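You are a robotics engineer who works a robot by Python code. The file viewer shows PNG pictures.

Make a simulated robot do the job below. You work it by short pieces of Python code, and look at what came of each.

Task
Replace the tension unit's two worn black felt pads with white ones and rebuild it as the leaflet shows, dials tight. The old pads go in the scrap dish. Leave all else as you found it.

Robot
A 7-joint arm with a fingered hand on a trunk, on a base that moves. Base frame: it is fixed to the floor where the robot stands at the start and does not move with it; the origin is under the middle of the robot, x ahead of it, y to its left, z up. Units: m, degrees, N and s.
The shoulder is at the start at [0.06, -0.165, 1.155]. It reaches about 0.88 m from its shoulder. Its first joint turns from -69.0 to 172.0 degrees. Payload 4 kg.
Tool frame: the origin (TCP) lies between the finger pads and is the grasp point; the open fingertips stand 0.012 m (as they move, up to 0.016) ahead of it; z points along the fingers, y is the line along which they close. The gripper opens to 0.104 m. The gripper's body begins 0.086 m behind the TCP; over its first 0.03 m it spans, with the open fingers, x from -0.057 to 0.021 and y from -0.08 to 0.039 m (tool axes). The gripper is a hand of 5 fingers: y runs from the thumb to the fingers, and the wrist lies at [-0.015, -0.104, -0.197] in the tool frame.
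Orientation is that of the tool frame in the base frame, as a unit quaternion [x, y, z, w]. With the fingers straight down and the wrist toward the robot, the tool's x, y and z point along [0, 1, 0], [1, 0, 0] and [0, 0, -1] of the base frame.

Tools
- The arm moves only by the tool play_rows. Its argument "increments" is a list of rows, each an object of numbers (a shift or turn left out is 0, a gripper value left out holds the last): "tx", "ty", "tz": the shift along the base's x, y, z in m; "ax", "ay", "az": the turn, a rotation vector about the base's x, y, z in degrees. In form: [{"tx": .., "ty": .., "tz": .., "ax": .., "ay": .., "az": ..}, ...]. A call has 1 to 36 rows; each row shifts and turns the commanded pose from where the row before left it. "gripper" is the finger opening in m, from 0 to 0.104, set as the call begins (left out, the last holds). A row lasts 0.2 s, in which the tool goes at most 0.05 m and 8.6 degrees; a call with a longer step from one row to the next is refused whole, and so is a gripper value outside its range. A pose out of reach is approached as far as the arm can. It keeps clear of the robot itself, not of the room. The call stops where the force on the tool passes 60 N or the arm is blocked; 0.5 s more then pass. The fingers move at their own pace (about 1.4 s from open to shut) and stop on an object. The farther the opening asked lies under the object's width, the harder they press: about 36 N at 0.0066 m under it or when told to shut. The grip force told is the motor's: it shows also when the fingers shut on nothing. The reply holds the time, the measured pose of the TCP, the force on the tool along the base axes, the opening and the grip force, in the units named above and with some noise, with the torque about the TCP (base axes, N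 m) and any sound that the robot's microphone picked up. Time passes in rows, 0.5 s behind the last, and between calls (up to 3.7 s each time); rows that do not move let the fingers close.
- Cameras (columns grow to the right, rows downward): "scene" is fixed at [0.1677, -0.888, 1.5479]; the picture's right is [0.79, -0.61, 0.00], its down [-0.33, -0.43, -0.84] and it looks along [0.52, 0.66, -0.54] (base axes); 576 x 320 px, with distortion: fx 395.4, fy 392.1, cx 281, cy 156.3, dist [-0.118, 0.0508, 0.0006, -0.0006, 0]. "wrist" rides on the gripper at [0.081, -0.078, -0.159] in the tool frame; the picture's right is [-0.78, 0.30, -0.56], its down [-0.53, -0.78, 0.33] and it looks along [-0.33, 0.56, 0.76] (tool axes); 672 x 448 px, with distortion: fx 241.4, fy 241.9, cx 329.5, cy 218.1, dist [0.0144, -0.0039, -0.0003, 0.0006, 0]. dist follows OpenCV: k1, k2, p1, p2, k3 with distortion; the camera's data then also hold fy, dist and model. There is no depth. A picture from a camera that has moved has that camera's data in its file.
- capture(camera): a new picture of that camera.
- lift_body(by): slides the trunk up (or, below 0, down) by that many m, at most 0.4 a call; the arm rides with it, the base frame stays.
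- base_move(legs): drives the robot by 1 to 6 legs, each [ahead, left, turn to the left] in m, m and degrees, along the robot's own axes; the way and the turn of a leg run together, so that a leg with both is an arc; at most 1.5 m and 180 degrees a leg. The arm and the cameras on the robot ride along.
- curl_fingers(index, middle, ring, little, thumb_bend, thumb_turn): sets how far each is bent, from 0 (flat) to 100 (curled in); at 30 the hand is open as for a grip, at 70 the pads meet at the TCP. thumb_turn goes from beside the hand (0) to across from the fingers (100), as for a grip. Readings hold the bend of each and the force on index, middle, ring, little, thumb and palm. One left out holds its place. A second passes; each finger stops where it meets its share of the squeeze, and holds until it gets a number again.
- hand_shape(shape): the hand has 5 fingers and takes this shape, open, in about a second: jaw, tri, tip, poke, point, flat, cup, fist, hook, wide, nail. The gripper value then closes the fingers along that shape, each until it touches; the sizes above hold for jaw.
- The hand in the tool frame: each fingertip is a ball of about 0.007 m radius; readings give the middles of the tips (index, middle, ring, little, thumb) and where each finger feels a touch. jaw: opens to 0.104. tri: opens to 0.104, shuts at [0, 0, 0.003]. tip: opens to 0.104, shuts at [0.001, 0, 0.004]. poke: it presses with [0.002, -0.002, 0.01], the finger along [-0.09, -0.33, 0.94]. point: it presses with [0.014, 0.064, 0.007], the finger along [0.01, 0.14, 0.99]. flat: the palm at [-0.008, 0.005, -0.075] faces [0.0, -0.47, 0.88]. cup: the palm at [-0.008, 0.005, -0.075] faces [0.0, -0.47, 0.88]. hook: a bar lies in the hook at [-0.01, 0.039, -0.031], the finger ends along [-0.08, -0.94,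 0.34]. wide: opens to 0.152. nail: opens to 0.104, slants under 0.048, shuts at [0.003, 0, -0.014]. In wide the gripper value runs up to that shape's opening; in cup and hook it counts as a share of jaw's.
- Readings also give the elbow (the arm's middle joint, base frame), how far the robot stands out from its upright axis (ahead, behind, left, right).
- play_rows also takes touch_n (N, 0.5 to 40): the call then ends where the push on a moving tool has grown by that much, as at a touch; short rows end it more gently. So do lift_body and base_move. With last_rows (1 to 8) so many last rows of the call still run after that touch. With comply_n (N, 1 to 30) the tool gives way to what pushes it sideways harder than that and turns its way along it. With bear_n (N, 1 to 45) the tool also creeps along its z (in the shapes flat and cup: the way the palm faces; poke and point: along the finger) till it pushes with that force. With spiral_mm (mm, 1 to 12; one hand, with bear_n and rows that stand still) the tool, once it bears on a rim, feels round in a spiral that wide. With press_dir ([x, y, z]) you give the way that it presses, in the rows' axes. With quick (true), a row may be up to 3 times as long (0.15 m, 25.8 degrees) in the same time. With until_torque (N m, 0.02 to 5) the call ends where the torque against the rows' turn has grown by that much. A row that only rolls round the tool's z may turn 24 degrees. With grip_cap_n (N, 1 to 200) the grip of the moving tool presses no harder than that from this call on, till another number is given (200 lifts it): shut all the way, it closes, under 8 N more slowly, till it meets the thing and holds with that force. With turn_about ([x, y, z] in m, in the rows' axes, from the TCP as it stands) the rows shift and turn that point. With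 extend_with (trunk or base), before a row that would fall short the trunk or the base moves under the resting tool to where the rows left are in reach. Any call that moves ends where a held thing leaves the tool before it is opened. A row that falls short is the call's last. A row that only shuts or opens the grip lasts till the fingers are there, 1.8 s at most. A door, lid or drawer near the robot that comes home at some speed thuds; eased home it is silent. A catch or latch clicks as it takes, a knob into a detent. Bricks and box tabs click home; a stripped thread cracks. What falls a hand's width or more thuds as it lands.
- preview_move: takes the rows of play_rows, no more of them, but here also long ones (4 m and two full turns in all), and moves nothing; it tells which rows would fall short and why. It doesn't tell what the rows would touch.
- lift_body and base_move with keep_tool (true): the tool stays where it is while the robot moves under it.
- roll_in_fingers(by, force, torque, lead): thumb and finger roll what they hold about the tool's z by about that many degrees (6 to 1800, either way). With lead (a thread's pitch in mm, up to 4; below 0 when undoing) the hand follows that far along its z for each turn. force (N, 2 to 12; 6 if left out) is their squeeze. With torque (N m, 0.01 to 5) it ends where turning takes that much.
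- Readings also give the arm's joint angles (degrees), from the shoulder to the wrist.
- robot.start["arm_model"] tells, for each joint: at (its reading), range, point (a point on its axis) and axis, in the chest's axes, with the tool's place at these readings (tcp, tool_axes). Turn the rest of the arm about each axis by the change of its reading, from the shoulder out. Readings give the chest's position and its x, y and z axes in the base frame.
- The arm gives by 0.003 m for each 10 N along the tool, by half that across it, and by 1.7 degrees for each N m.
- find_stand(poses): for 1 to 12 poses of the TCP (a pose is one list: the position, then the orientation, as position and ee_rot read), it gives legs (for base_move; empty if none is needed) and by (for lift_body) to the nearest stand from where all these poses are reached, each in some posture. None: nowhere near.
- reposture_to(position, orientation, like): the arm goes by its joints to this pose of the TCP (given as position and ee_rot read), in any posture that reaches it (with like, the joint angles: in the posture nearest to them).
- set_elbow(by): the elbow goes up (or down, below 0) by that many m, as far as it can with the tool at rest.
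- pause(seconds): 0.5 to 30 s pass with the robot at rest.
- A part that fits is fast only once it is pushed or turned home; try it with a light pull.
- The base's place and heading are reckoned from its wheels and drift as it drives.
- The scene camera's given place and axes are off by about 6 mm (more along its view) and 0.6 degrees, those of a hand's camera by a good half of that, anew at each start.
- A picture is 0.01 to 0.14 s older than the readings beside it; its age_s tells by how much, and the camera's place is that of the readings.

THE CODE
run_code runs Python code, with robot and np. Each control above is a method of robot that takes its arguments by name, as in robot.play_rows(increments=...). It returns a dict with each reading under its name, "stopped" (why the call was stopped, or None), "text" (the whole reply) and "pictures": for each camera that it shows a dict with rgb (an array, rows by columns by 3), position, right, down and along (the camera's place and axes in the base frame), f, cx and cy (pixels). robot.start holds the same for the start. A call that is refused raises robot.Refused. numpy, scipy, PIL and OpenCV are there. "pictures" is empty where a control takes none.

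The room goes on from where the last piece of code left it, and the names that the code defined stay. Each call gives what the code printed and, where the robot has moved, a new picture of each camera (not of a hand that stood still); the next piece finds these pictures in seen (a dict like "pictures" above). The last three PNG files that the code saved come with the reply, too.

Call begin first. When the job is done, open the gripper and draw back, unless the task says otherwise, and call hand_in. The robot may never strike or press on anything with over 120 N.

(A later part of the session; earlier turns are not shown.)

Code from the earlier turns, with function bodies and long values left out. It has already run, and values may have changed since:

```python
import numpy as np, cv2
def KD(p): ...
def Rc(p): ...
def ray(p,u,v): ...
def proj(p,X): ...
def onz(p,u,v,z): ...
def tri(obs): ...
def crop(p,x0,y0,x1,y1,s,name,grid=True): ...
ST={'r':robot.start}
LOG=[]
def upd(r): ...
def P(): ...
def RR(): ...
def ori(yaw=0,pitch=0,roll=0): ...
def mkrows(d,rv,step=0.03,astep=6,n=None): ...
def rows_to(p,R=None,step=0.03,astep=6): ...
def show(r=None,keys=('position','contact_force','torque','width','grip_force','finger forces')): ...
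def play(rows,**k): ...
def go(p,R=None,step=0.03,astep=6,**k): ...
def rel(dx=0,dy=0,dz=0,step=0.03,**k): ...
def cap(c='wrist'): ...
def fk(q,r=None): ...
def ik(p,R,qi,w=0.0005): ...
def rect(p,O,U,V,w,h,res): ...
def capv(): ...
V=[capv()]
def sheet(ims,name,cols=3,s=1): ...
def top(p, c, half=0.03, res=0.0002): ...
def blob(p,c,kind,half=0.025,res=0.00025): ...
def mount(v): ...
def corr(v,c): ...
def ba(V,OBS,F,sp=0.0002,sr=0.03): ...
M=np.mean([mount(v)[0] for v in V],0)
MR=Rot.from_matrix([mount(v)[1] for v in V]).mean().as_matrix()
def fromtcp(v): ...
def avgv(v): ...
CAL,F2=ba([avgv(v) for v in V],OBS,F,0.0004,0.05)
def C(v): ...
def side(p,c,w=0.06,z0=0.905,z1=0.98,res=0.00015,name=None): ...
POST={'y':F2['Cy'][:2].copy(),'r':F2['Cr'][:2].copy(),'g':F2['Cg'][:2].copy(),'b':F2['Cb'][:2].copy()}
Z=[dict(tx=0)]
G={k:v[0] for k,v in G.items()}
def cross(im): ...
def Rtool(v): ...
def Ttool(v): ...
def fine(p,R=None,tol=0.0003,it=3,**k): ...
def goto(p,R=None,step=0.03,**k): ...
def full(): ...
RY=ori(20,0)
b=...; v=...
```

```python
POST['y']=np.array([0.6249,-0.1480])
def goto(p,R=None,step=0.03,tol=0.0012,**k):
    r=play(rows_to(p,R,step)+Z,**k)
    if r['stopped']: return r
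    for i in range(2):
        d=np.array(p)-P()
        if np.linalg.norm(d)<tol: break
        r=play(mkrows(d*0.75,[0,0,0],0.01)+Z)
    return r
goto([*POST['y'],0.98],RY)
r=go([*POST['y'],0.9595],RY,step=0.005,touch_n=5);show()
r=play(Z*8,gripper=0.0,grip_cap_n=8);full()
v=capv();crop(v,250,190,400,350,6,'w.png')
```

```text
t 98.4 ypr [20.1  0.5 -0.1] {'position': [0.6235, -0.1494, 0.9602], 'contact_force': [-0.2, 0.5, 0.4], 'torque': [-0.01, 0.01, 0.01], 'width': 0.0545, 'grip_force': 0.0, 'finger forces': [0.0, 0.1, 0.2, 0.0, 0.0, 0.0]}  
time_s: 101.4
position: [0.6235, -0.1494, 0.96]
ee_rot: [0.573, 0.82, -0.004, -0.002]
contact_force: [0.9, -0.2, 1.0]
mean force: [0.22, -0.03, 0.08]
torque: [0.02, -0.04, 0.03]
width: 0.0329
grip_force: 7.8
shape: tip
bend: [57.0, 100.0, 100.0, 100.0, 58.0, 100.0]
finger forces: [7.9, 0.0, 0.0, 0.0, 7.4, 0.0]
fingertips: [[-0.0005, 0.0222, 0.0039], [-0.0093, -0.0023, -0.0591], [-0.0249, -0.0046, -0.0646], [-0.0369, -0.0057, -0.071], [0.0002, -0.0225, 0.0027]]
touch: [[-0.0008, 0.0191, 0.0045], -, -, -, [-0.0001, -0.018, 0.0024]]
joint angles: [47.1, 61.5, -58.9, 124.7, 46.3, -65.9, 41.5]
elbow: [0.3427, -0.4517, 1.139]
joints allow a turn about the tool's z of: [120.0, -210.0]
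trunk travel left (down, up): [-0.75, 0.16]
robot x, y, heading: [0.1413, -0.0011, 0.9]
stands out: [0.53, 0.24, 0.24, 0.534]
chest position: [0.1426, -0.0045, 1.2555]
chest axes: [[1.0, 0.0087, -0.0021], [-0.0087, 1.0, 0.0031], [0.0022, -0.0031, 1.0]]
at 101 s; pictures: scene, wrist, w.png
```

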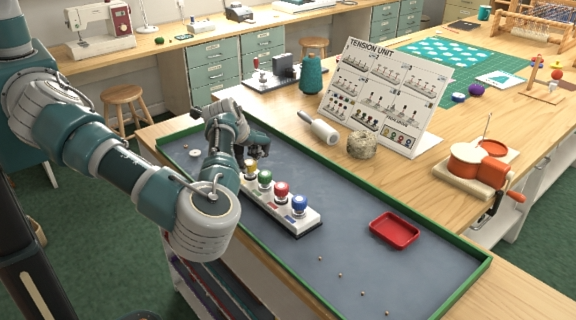

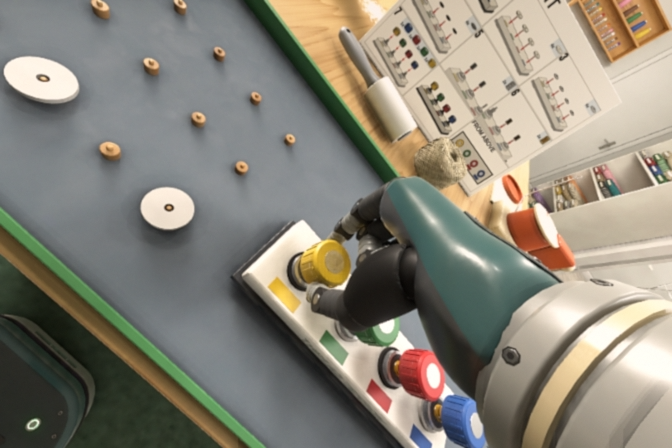

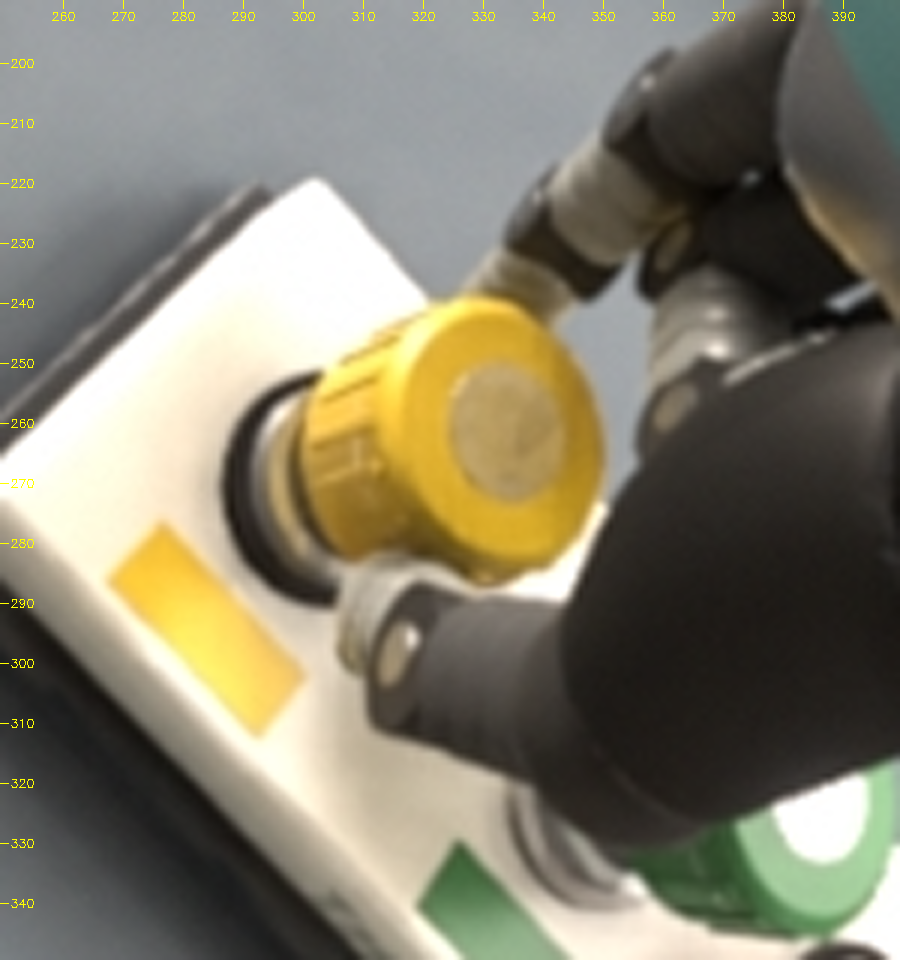

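```python
v0=capv()
for i in range(4):
    r=play([dict(az=3)]*3+Z,until_torque=0.5);show()
    if r['stopped']: break
v=capv()
sheet([top(C(w),[*POST['y'],0.962],0.03,0.0001) for w in (v0,v)],'w.png',cols=2)
```

```text
t 102.4 ypr [28.6  0.6  0.2] {'position': [0.623, -0.1494, 0.9602], 'contact_force': [0.2, 1.1, 0.3], 'torque': [-0.01, -0.03, -0.09], 'width': 0.0318, 'grip_force': 8.4, 'finger forces': [7.0, 0.0, 0.0, 0.0, 6.2, 0.0]}  
t 103.2 ypr [37.5  0.6 -0.2] {'position': [0.6236, -0.1493, 0.9606], 'contact_force': [-0.7, 0.3, 0.4], 'torque': [0.02, 0.0, -0.13], 'width': 0.0311, 'grip_force': 7.9, 'finger forces': [6.4, 0.1, 0.0, 0.0, 6.7, 0.0]}  
t 104.2 ypr [46.7  0.4  0.1] {'position': [0.6234, -0.1491, 0.9606], 'contact_force': [-0.3, 0.0, -0.4], 'torque': [-0.02, -0.04, -0.18], 'width': 0.0304, 'grip_force': 8.3, 'finger forces': [7.4, 0.0, 0.0, 0.1, 7.8, 0.0]}  
t 105.1 ypr [55.4  0.1  0.2] {'position': [0.6235, -0.1494, 0.9607], 'contact_force': [0.9, -0.1, -0.1], 'torque': [0.0, -0.01, -0.22], 'width': 0.0325, 'grip_force': 8.3, 'finger forces': [8.9, 0.0, 0.1, 0.0, 8.3, 0.0]}
at 105 s; pictures: scene, wrist, w.png
```

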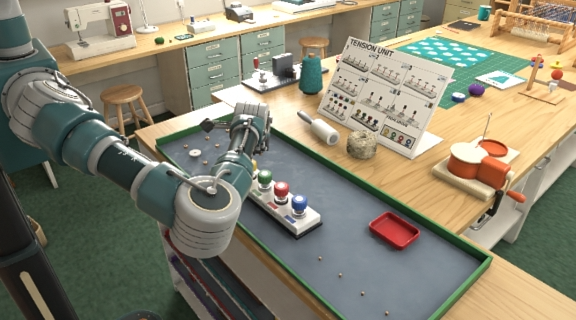

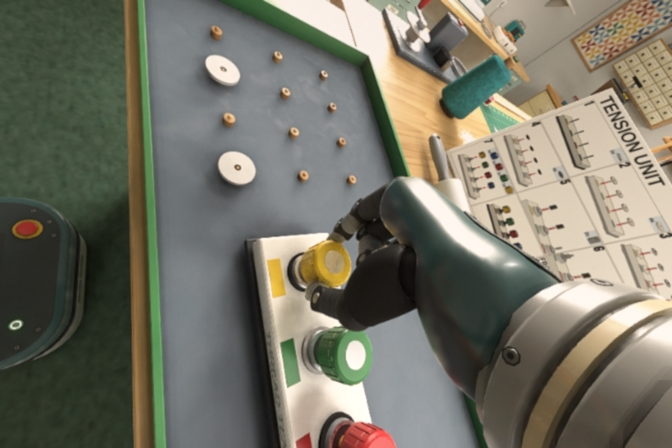

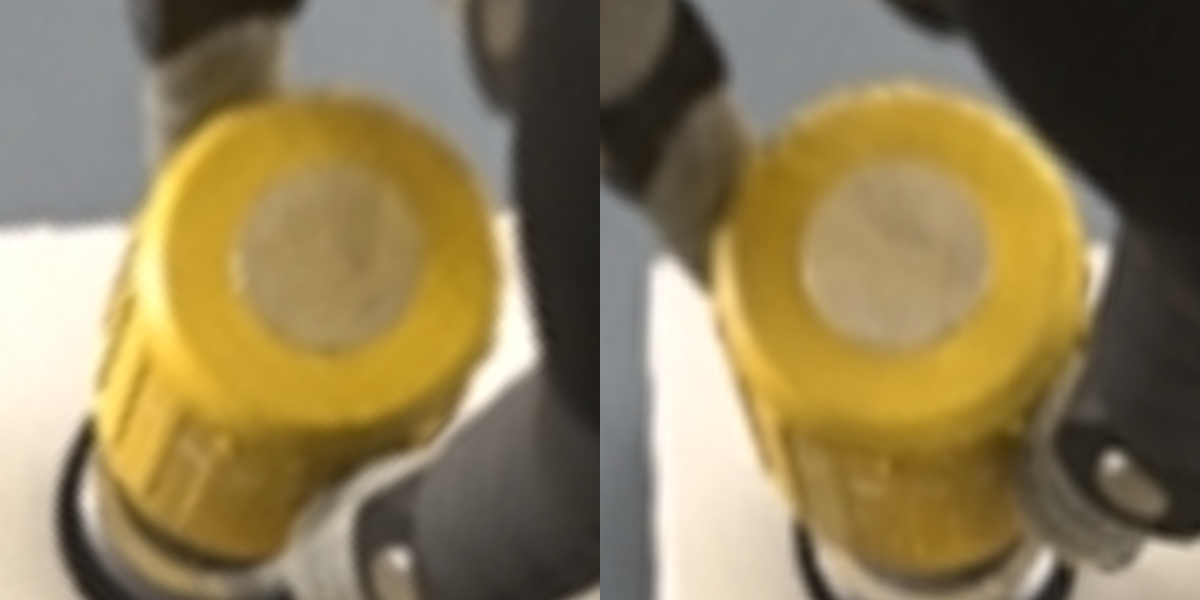

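```python
print(ST['r']['fingertips'],ST['r'].get('touch'))
sheet([crop(w,280,220,365,305,9,None) for w in (v0,v)],'w.png',cols=2)
```

```text
[[0.0001, 0.0229, 0.0043], [-0.0093, -0.0023, -0.0591], [-0.0249, -0.0046, -0.0646], [-0.0369, -0.0057, -0.071], [0.001, -0.0218, 0.0033]] [[0.0003, 0.0193, 0.0043], None, None, None, [0.0, -0.0167, 0.0015]]
at 105 s; pictures: w.png
```

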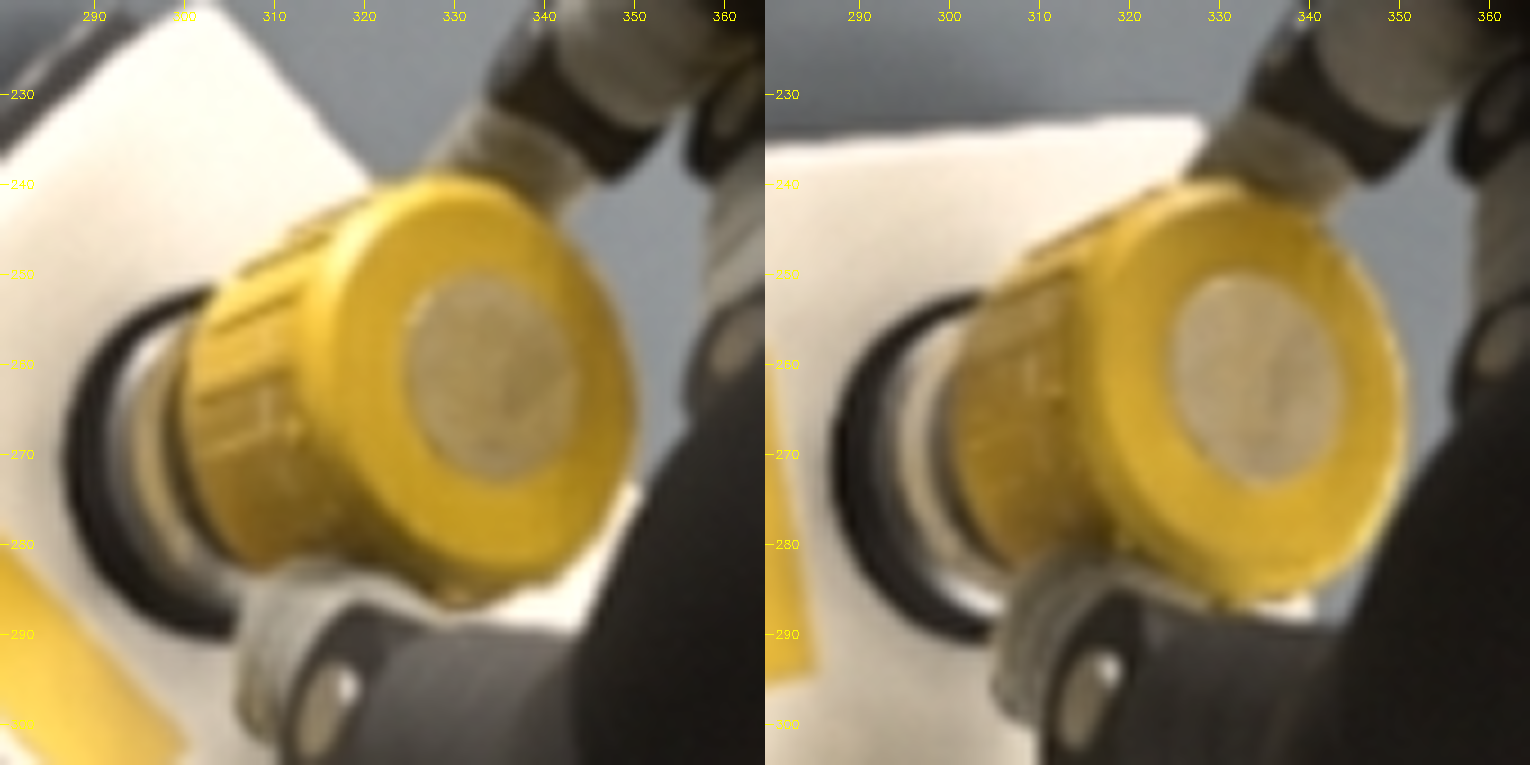

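```python
play(Z*4,gripper=0.05);show()
goto([*POST['y'],0.9595],ori(10,0))
r=play(Z*8,gripper=0.0,grip_cap_n=22);show()
v0=capv()
for i in range(8):
    r=play([dict(az=2.5)]*2+Z,until_torque=0.7);show()
    if r['stopped'] or abs(r['torque'][2])>0.7: break
v=capv()
sheet([crop(w,280,220,365,305,9,None) for w in (v0,v)],'w.png',cols=2)
def unit(v):
    out=[]
    for k in ('Ly','Lg','Lr','Cg','Cr','Cb'):
        b=blob(C(v),F2[k],k[0])
        if b is not None: out.append((k,((onz(C(v),*b[0],F2[k][2])-F2[k])[:2]*1000).round(1).tolist()))
    print(out)
unit(v0);unit(v)
```

```text
t 107.0 ypr [55.8  0.2  0.4] {'position': [0.6239, -0.1484, 0.962], 'contact_force': [0.5, 0.0, 0.0], 'torque': [-0.05, 0.01, -0.01], 'width': 0.0493, 'grip_force': 0.0, 'finger forces': [0.0, 0.0, 0.0, 0.0, 0.0, 0.1]}  
t 113.1 ypr [10.3  0.1 -0.4] {'position': [0.6243, -0.1482, 0.9593], 'contact_force': [1.2, -0.2, -0.6], 'torque': [-0.01, -0.04, 0.2], 'width': 0.0261, 'grip_force': 21.8, 'finger forces': [22.6, 0.0, 0.0, 0.1, 21.5, 0.0]}  
t 114.1 ypr [15.3 -0.  -0.4] {'position': [0.6249, -0.1492, 0.959], 'contact_force': [2.0, -1.1, -0.3], 'torque': [0.02, 0.07, 0.17], 'width': 0.0257, 'grip_force': 22.3, 'finger forces': [21.6, 0.0, 0.0, 0.0, 19.3, 0.0]}  
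t 115.0 ypr [19.6  0.2 -0.5] {'position': [0.6259, -0.1503, 0.9599], 'contact_force': [1.6, -3.6, 0.0], 'torque': [-0.02, -0.05, -0.09], 'width': 0.0265, 'grip_force': 22.3, 'finger forces': [21.1, 0.0, 0.1, 0.0, 19.7, 0.0]}  
t 116.0 ypr [24.5  0.3 -0.6] {'position': [0.626, -0.1511, 0.959], 'contact_force': [2.5, -5.5, 0.0], 'torque': [-0.02, -0.11, -0.14], 'width': 0.0273, 'grip_force': 21.9, 'finger forces': [22.8, 0.1, 0.0, 0.0, 20.7, 0.1]}  
t 116.7 ypr [29.3  0.3 -0.6] {'position': [0.6263, -0.1509, 0.959], 'contact_force': [1.7, -3.2, 0.7], 'torque': [-0.04, -0.1, -0.24], 'width': 0.0267, 'grip_force': 21.2, 'finger forces': [22.8, 0.1, 0.0, 0.1, 21.3, 0.0]}  
t 117.4 ypr [34.3  0.5 -0.4] {'position': [0.6258, -0.1504, 0.9581], 'contact_force': [2.0, -2.9, -0.1], 'torque': [0.05, -0.05, -0.23], 'width': 0.0266, 'grip_force': 22.3, 'finger forces': [21.9, 0.0, 0.0, 0.0, 20.4, 0.1]}  
t 118.3 ypr [39.3  0.3 -0.4] {'position': [0.6256, -0.1501, 0.9581], 'contact_force': [3.6, -1.1, -0.5], 'torque': [0.01, -0.07, -0.18], 'width': 0.0269, 'grip_force': 22.0, 'finger forces': [22.6, 0.1, 0.0, 0.0, 20.5, 0.0]}  
t 119.1 ypr [44.5  0.  -0.3] {'position': [0.6267, -0.1498, 0.9595], 'contact_force': [3.0, -0.5, 0.8], 'torque': [0.01, -0.06, -0.15], 'width': 0.0268, 'grip_force': 22.3, 'finger forces': [22.5, 0.1, 0.0, 0.1, 20.6, 0.1]}  
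t 119.9 ypr [49.5 -0.1 -0.5] {'position': [0.6268, -0.1496, 0.9597], 'contact_force': [4.5, -1.3, 0.3], 'torque': [0.02, -0.03, -0.14], 'width': 0.0268, 'grip_force': 22.0, 'finger forces': [22.0, 0.0, 0.0, 0.1, 19.6, 0.1]}  
[('Ly', [-0.7, -0.5]), ('Lg', [-0.7, -1.0]), ('Lr', [-0.9, -1.7])]
[('Ly', [-0.0, -1.0]), ('Lg', [0.2, -0.7]), ('Cg', [-0.0, -1.2])]
at 120 s; pictures: scene, wrist, w.png
```

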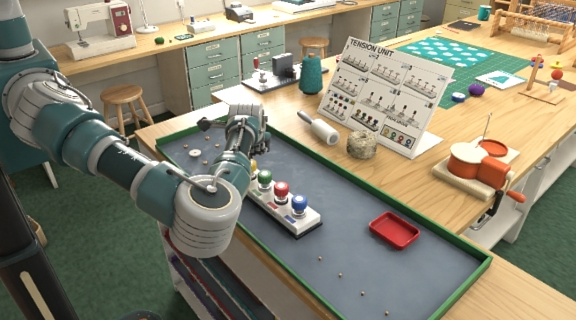

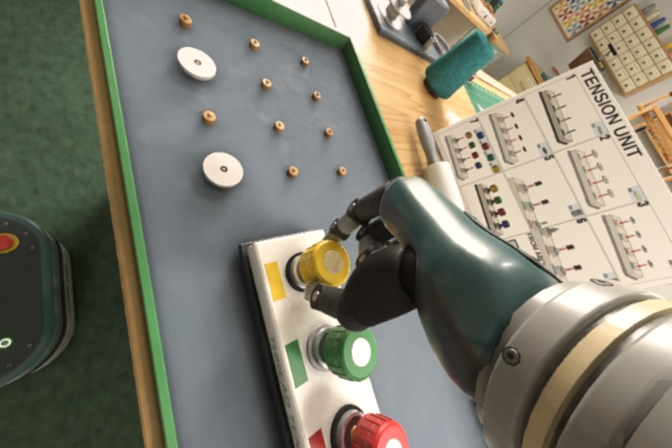

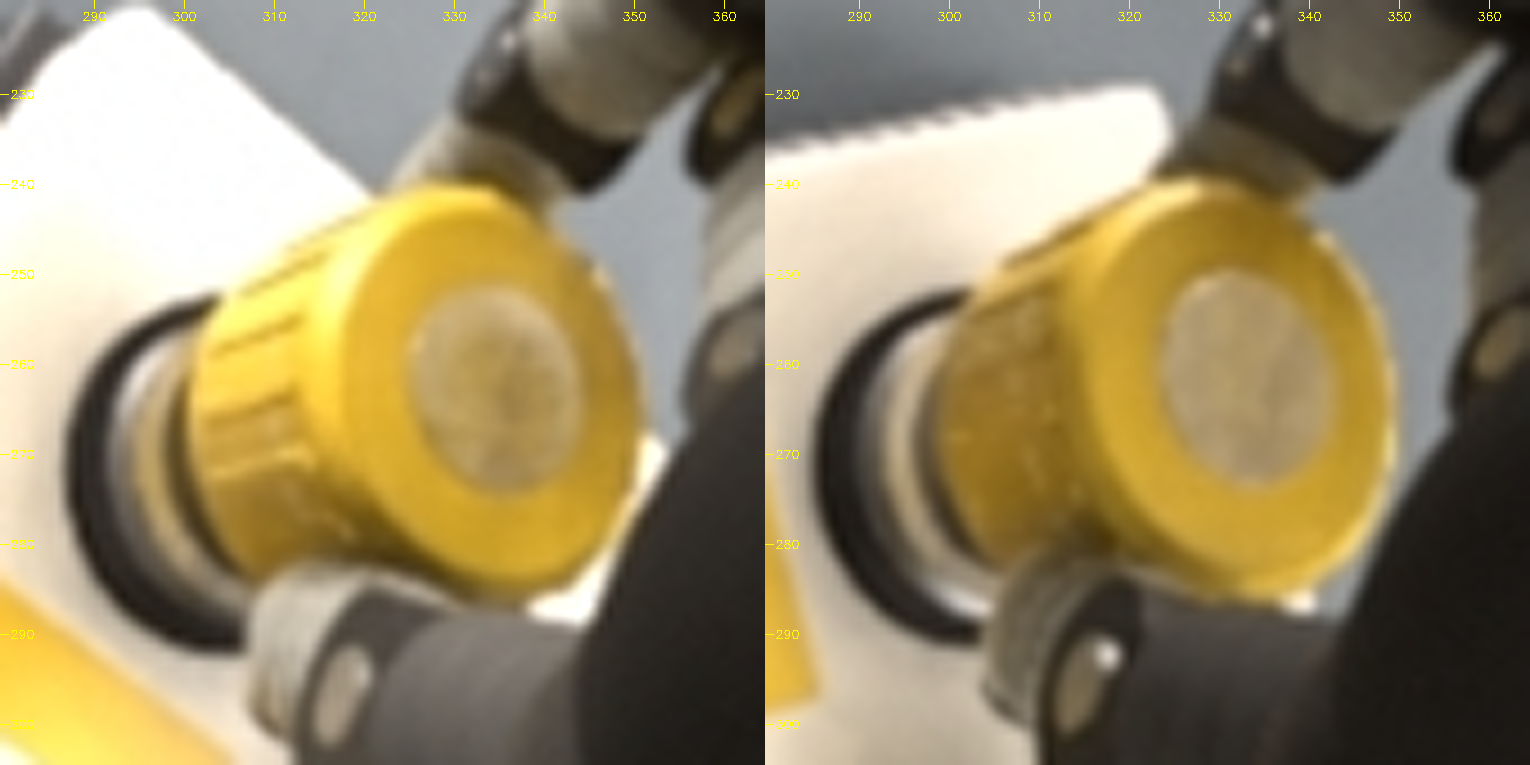

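```python
play(Z*4,gripper=0.048,grip_cap_n=8)
goto([*POST['y'],0.9595],RY)
v0=capv()
def capz(v,k='y'):
    # height of the cap along the post axis
    w=C(v);best=None
    for z in (0.968,0.972,0.976,0.98):
        b=blob(w,[*POST[k],z],'C')
        if b is not None:
            o,d=ray(w,*b[0]);n=d[:2]/np.linalg.norm(d[:2]);t=((POST[k]-o[:2])@n)/np.linalg.norm(d[:2]);X=o+t*d;return X,b[1]
print(capz(v0))
r=upd(robot.roll_in_fingers(by=-360,force=8,lead=-1.0));full()
v=capv();print(capz(v))
sheet([crop(w,280,220,365,305,9,None) for w in (v0,v)],'w.png',cols=2)
```

```text
(array([ 0.6246, -0.1486,  0.9676]), np.float64(259.0625))
time_s: 150.9
position: [0.6263, -0.1475, 0.9612]
ee_rot: [0.82, -0.573, -0.004, 0.001]
contact_force: [-0.7, 0.4, 0.2]
mean force: [-0.29, 0.18, -0.17]
torque: [0.02, 0.01, 0.0]
width: 0.0404
grip_force: 0.0
shape: tip
bend: [53.0, 93.0, 95.0, 96.0, 54.0, 100.0]
finger forces: [0.0, 0.0, 0.0, 0.1, 0.1, 0.1]
fingertips: [[0.0003, 0.0282, 0.0039], [-0.0094, -0.0044, -0.0482], [-0.0259, -0.0074, -0.0551], [-0.0359, -0.0079, -0.0628], [-0.0013, -0.0275, 0.0031]]
joint angles: [80.2, 32.3, -91.0, 81.4, 102.2, -114.5, -147.0]
elbow: [0.4984, -0.3282, 1.2041]
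trunk travel left (down, up): [-0.75, 0.16]
robot x, y, heading: [0.1413, -0.0011, 0.9]
stands out: [0.64, 0.24, 0.24, 0.401]
chest position: [0.1458, -0.0023, 1.2559]
chest axes: [[1.0, 0.0087, -0.003], [-0.0087, 1.0, 0.0022], [0.003, -0.0022, 1.0]]
fingers rolled: -360.0
strokes: 3
(array([ 0.625 , -0.1478,  0.9681]), np.float64(220.68750000000003))
at 151 s; pictures: scene, wrist, w.png
```

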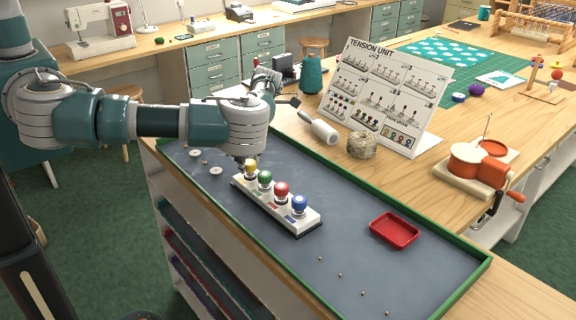

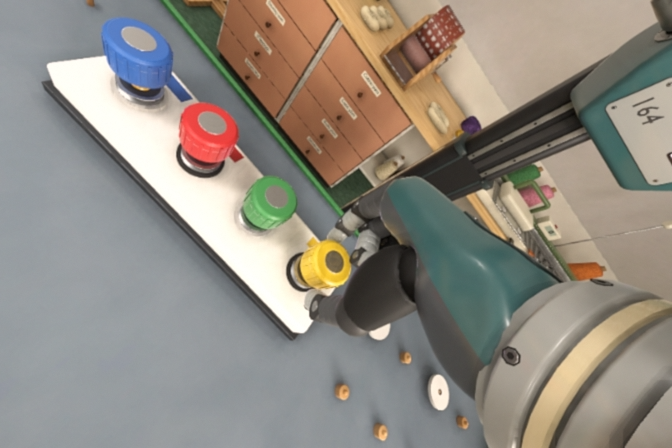

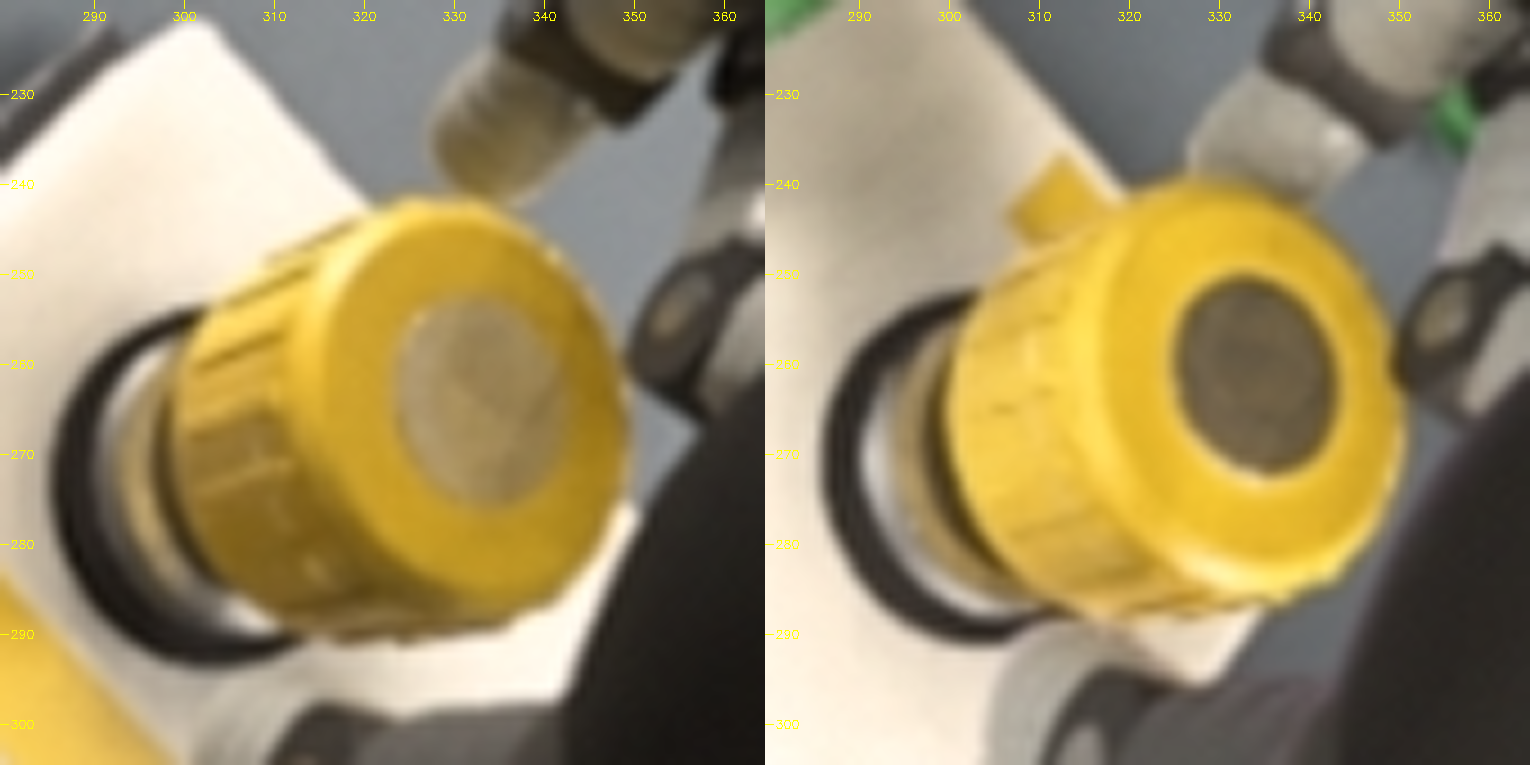

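```python
V.append(v);unit(v)
r=upd(robot.roll_in_fingers(by=-900,force=8,lead=-1.0));full()
v=capv();print(capz(v));unit(v)
sheet([crop(w,280,220,365,305,9,None) for w in (v0,v)],'w.png',cols=2)
```

```text
[('Cg', [-0.6, -0.6]), ('Cr', [-0.9, -0.7]), ('Cb', [-2.5, -1.5])]
time_s: 226.1
position: [0.6233, -0.1485, 0.9632]
ee_rot: [0.818, -0.575, -0.012, -0.005]
contact_force: [0.4, -0.5, -0.1]
mean force: [0.03, -0.47, 0.17]
torque: [0.0, 0.01, 0.03]
width: 0.0395
grip_force: 0.1
shape: tip
bend: [53.0, 93.0, 95.0, 96.0, 54.0, 100.0]
finger forces: [0.0, 0.0, 0.0, 0.0, 0.1, 0.1]
fingertips: [[0.0, 0.0277, 0.0047], [-0.008, -0.0041, -0.0469], [-0.0254, -0.0071, -0.0562], [-0.0359, -0.0079, -0.0628], [-0.0003, -0.0284, 0.0028]]
joint angles: [81.2, 33.2, -90.5, 82.4, 104.1, -115.0, -146.5]
elbow: [0.4969, -0.3321, 1.1999]
trunk travel left (down, up): [-0.74, 0.17]
robot x, y, heading: [0.1412, -0.0011, 0.9]
stands out: [0.64, 0.24, 0.24, 0.405]
chest position: [0.1454, -0.0035, 1.2448]
chest axes: [[1.0, 0.0086, -0.003], [-0.0086, 1.0, 0.0023], [0.003, -0.0022, 1.0]]
fingers rolled: -900.0
strokes: 6
(array([ 0.6247, -0.1485,  0.9701]), np.float64(210.6875))
[('Cg', [-0.3, -1.3]), ('Cr', [-0.4, -1.3]), ('Cb', [-1.9, -1.9])]
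at 226 s; pictures: scene, wrist, w.png
```

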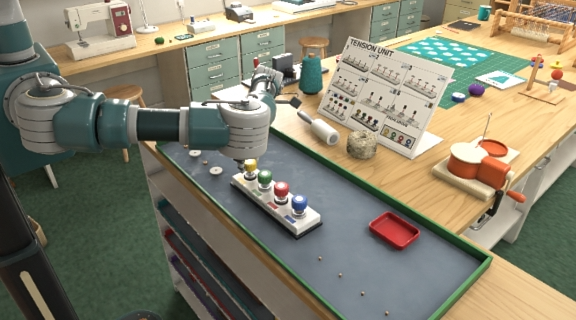

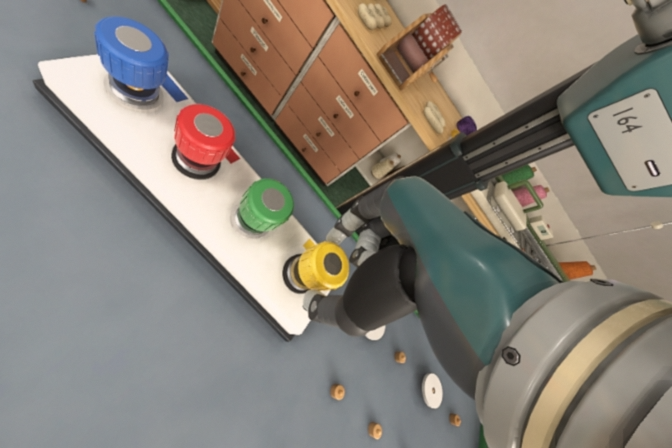

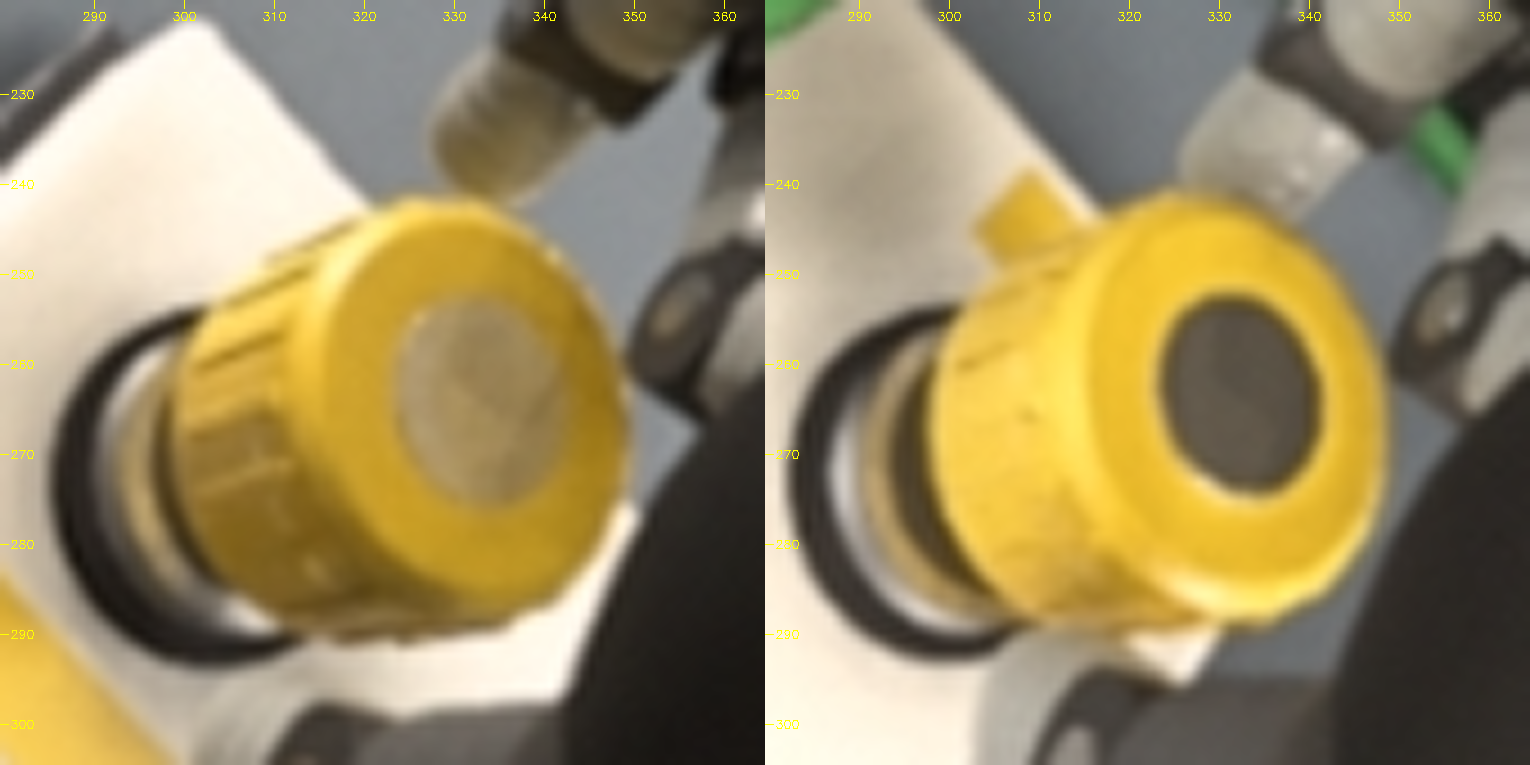

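```python
goto([*POST['y'],0.9625],ori(200,0));show()
r=upd(robot.roll_in_fingers(by=-900,force=8,lead=-0.8));full()
v=capv();print(capz(v));unit(v)
sheet([crop(w,280,220,365,305,9,None) for w in (v0,v)],'w.png',cols=2)
```

```text
t 226.7 ypr [-160.3    0.1    0.1] {'position': [0.6241, -0.1479, 0.963], 'contact_force': [0.0, -0.1, 0.0], 'torque': [-0.06, -0.02, -0.02], 'width': 0.0395, 'grip_force': 0.1, 'finger forces': [0.0, 0.0, 0.0, 0.0, 0.0, 0.1]}  
time_s: 245.0
position: [0.6257, -0.1503, 0.967]
ee_rot: [0.865, -0.502, 0.0, 0.001]
contact_force: [-0.5, -0.1, 0.6]
torque: [0.01, 0.0, -0.01]
width: 0.0306
grip_force: 8.0
shape: tip
bend: [58.0, 100.0, 100.0, 100.0, 58.0, 100.0]
finger forces: [6.5, 0.0, 0.0, 0.0, 6.3, 0.1]
fingertips: [[-0.0004, 0.0209, 0.004], [-0.0087, -0.0019, -0.0588], [-0.0253, -0.0035, -0.0664], [-0.0365, -0.0045, -0.0715], [0.0005, -0.0227, 0.0026]]
touch: [[0.0003, 0.0181, 0.0044], -, -, -, [-0.0013, -0.0169, 0.0019]]
joint angles: [89.5, 31.5, -101.6, 84.7, 105.8, -112.0, -154.5]
elbow: [0.5021, -0.3221, 1.2321]
trunk travel left (down, up): [-0.741, 0.169]
robot x, y, heading: [0.1413, -0.0011, 0.9]
stands out: [0.63, 0.24, 0.24, 0.403]
chest position: [0.145, -0.0033, 1.2388]
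chest axes: [[1.0, 0.0086, -0.003], [-0.0086, 1.0, 0.0022], [0.003, -0.0022, 1.0]]
fingers rolled: -190.0
strokes: 2
stopped: it has come off its thread and is still held
(array([ 0.6247, -0.1486,  0.9751]), np.float64(212.0625))
[('Cg', [-0.7, -1.0]), ('Cr', [-1.2, -1.2])]
at 245 s; pictures: scene, wrist, w.png
```

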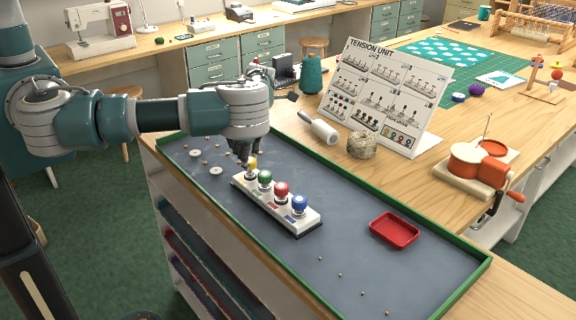

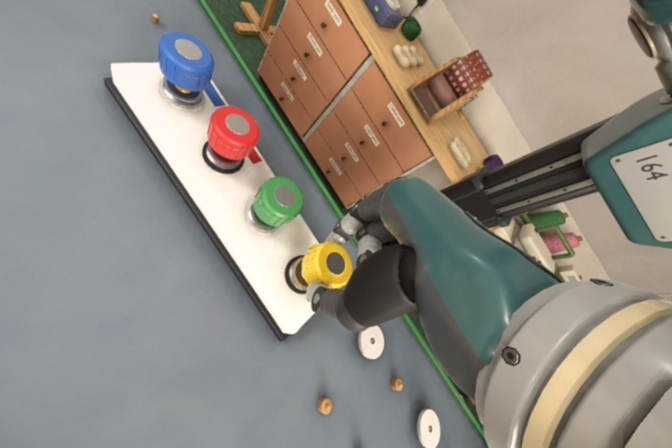

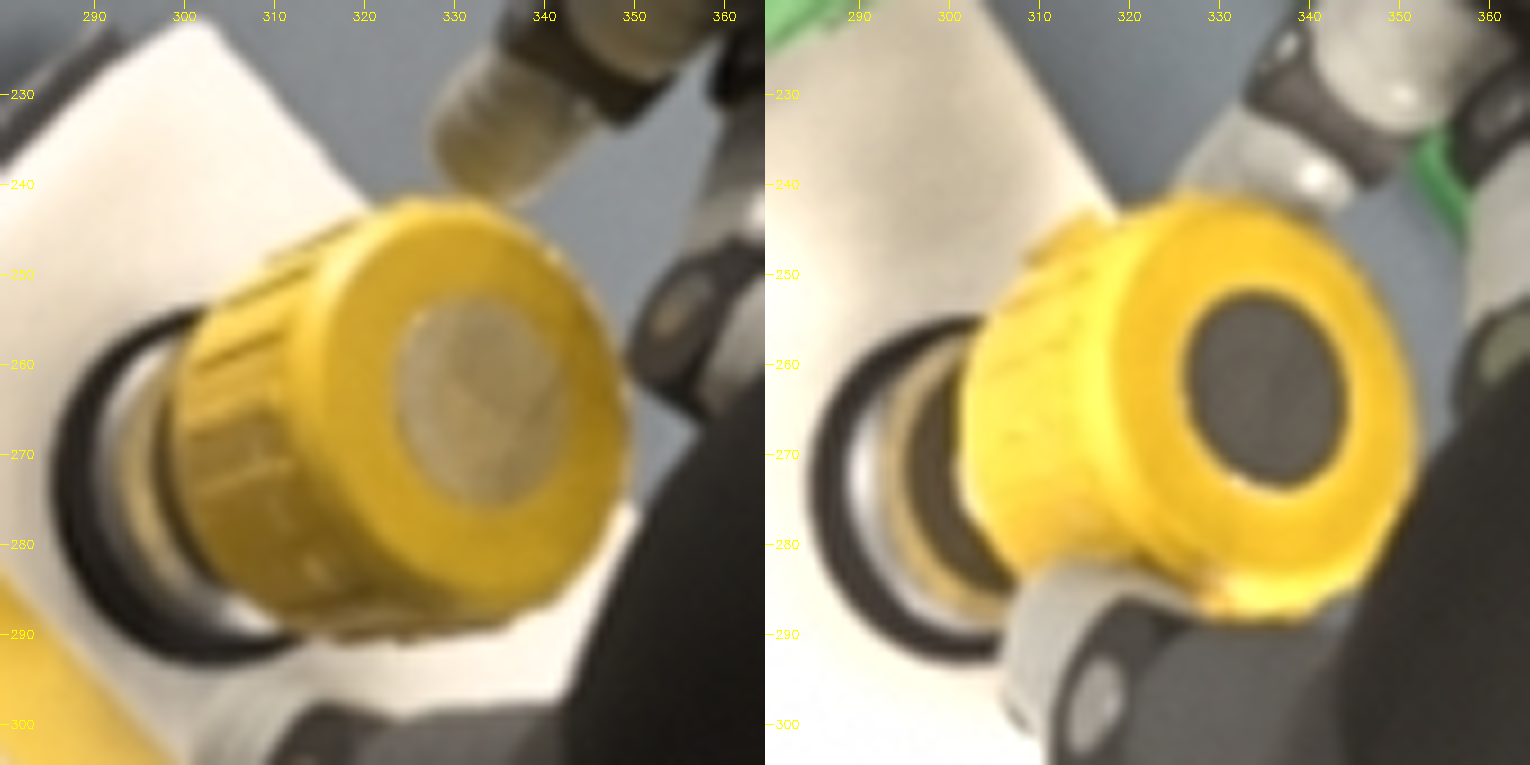

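```python
vd0=v
r=rel(dz=0.012,step=0.003,touch_n=4);show();vd1=capv()
r=rel(dz=0.03,step=0.005,touch_n=4);show();vd2=capv()
sheet([crop(w,250,210,365,325,6,None) for w in (vd1,vd2)],'w.png',cols=2)
```

```text
t 246.3 ypr [-150.3   -0.1    0.1] {'position': [0.6253, -0.1492, 0.9802], 'contact_force': [-0.1, -0.6, 0.4], 'torque': [0.0, -0.02, 0.02], 'width': 0.0306, 'grip_force': 8.3, 'finger forces': [6.4, 0.0, 0.0, 0.0, 6.4, 0.1]}  
t 248.0 ypr [-150.3   -0.1    0.1] {'position': [0.6255, -0.151, 1.0118], 'contact_force': [-0.6, 0.2, 0.2], 'torque': [-0.01, 0.0, 0.0], 'width': 0.0306, 'grip_force': 7.8, 'finger forces': [6.2, 0.0, 0.1, 0.0, 6.2, 0.1]}
at 248 s; pictures: scene, wrist, w.png
```

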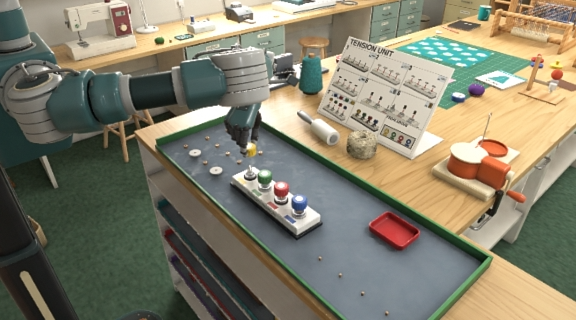

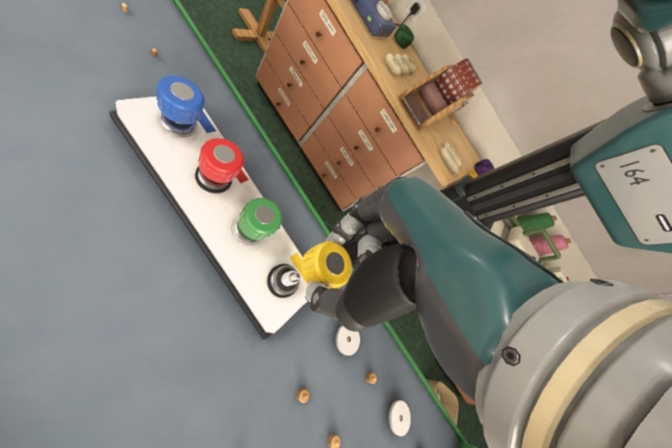

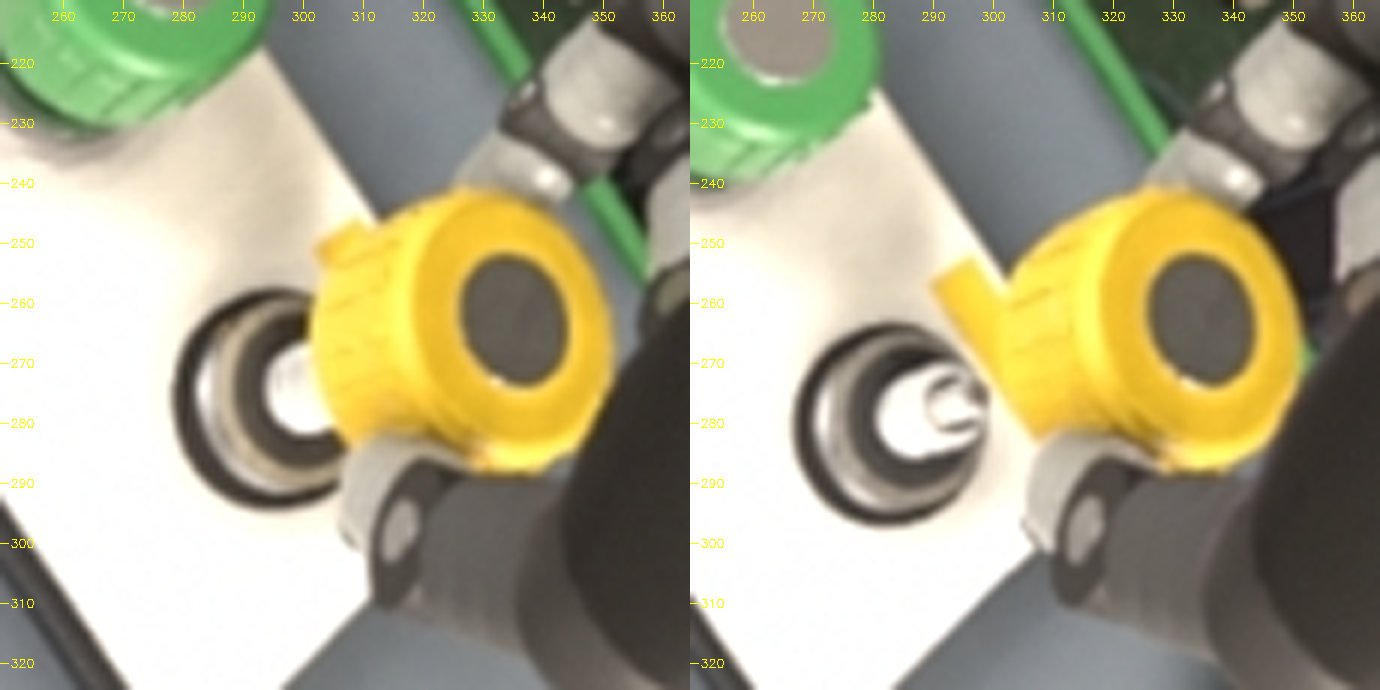

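```python
U=[vd2]
rel(dz=0.015)
for yaw in (160,110,65,20):
    r=go([*POST['y'],1.025],ori(yaw,0),astep=7);play(Z);show(keys=('position','joint angles','elbow','width'));U.append(capv())
sheet([side(C(w),POST['y'],w=0.05,z0=0.895,z1=0.97,res=0.00015) for w in U]+[cross(top(C(w),[*POST['y'],0.93],0.025,0.00015)) for w in U],'w.png',cols=5)
```

```text
t 251.2 ypr [160.   -0.1  -0.1] {'position': [0.6274, -0.1483, 1.0254], 'joint angles': [96.4, 39.0, -106.9, 81.9, 129.1, -96.5, -119.6], 'elbow': [0.478, -0.3616, 1.2893], 'width': 0.0305}  
t 253.6 ypr [110.1  -0.1  -0.1] {'position': [0.624, -0.1466, 1.0244], 'joint angles': [98.0, 53.9, -108.0, 95.3, 131.1, -68.1, -80.6], 'elbow': [0.421, -0.427, 1.2881], 'width': 0.0305}  
t 255.8 ypr [65.   0.1  0.3] {'position': [0.6236, -0.1483, 1.0248], 'joint angles': [107.2, 63.5, -118.5, 112.5, 108.8, -40.8, -27.0], 'elbow': [0.3668, -0.4629, 1.3049], 'width': 0.0305}  
t 258.0 ypr [19.8  0.1 -0.2] {'position': [0.6264, -0.1501, 1.026], 'joint angles': [107.5, 63.1, -118.3, 126.9, 56.9, -51.3, 57.5], 'elbow': [0.3706, -0.4577, 1.3046], 'width': 0.0321}
at 258 s; pictures: scene, wrist, w.png
```

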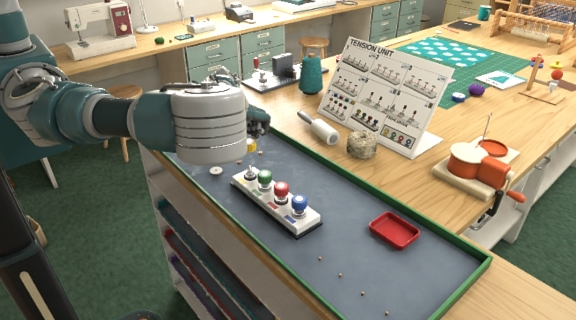

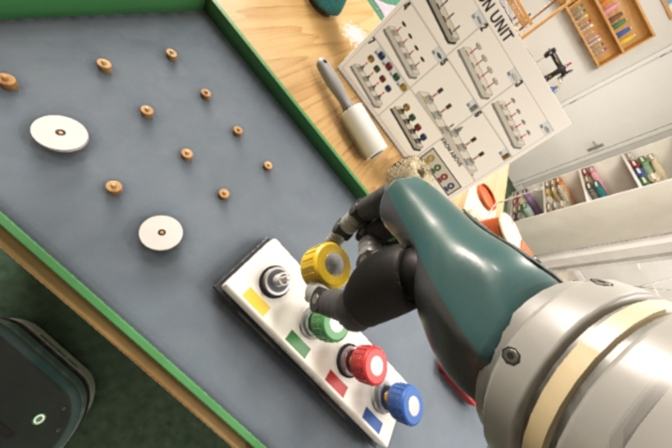

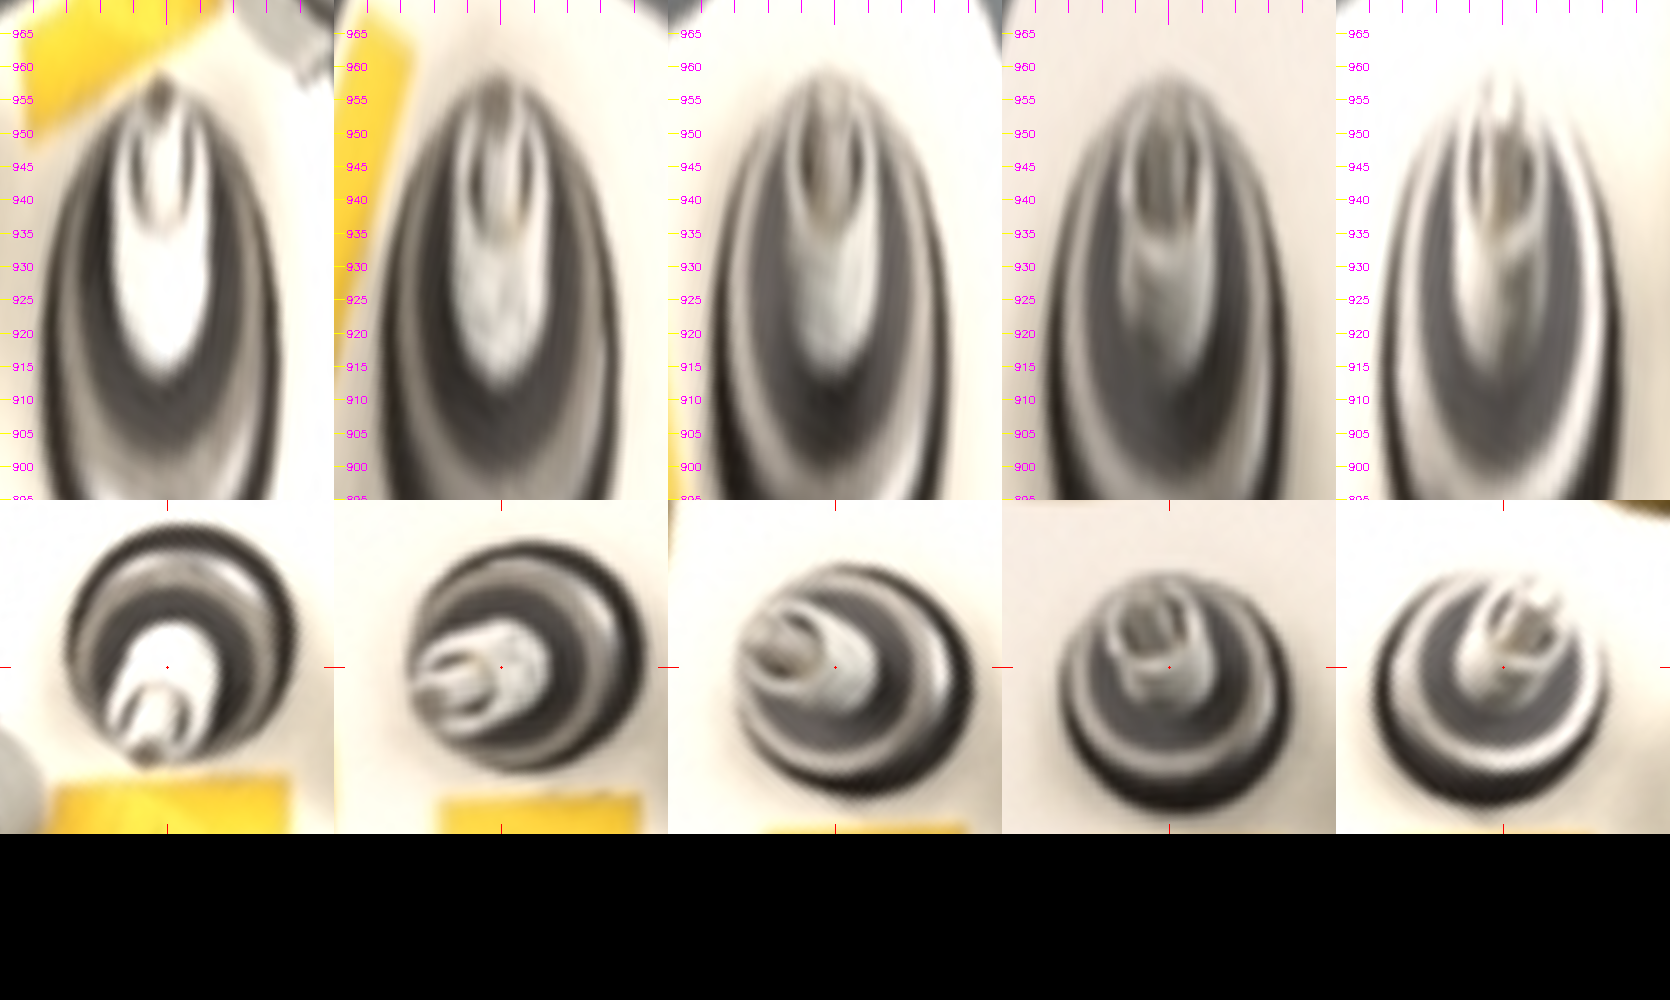

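```python
DIAL={'y':np.array([0.745,-0.15]),'r':np.array([0.745,-0.28])}
goto([*DIAL['y'],1.0],RY);goto([*DIAL['y'],0.915],RY,step=0.02);show(keys=('position','joint angles','elbow','width'))
r=rel(dz=-0.025,step=0.002,touch_n=2.0);show()
v=capv();crop(v,250,210,365,325,6,'w.png')
```

```text
t 262.2 ypr [20.5  0.1  0.1] {'position': [0.7454, -0.1493, 0.9154], 'joint angles': [91.5, 47.6, -117.4, 95.9, 57.3, -34.3, 49.8], 'elbow': [0.4456, -0.4023, 1.2536], 'width': 0.0328}  
t 264.8 ypr [20.5  0.1  0.1] {'position': [0.7474, -0.15, 0.9007], 'contact_force': [0.2, -0.5, 0.7], 'torque': [0.04, 0.0, -0.01], 'width': 0.032, 'grip_force': 7.9, 'finger forces': [6.8, 0.0, 0.0, 0.1, 6.9, 0.1]} STOP: stopped in row 11: the force on the tool changed by as much as was asked; the commanded pose now lies on the row's line, as far along as the tool got
at 265 s; pictures: scene, wrist, w.png
```

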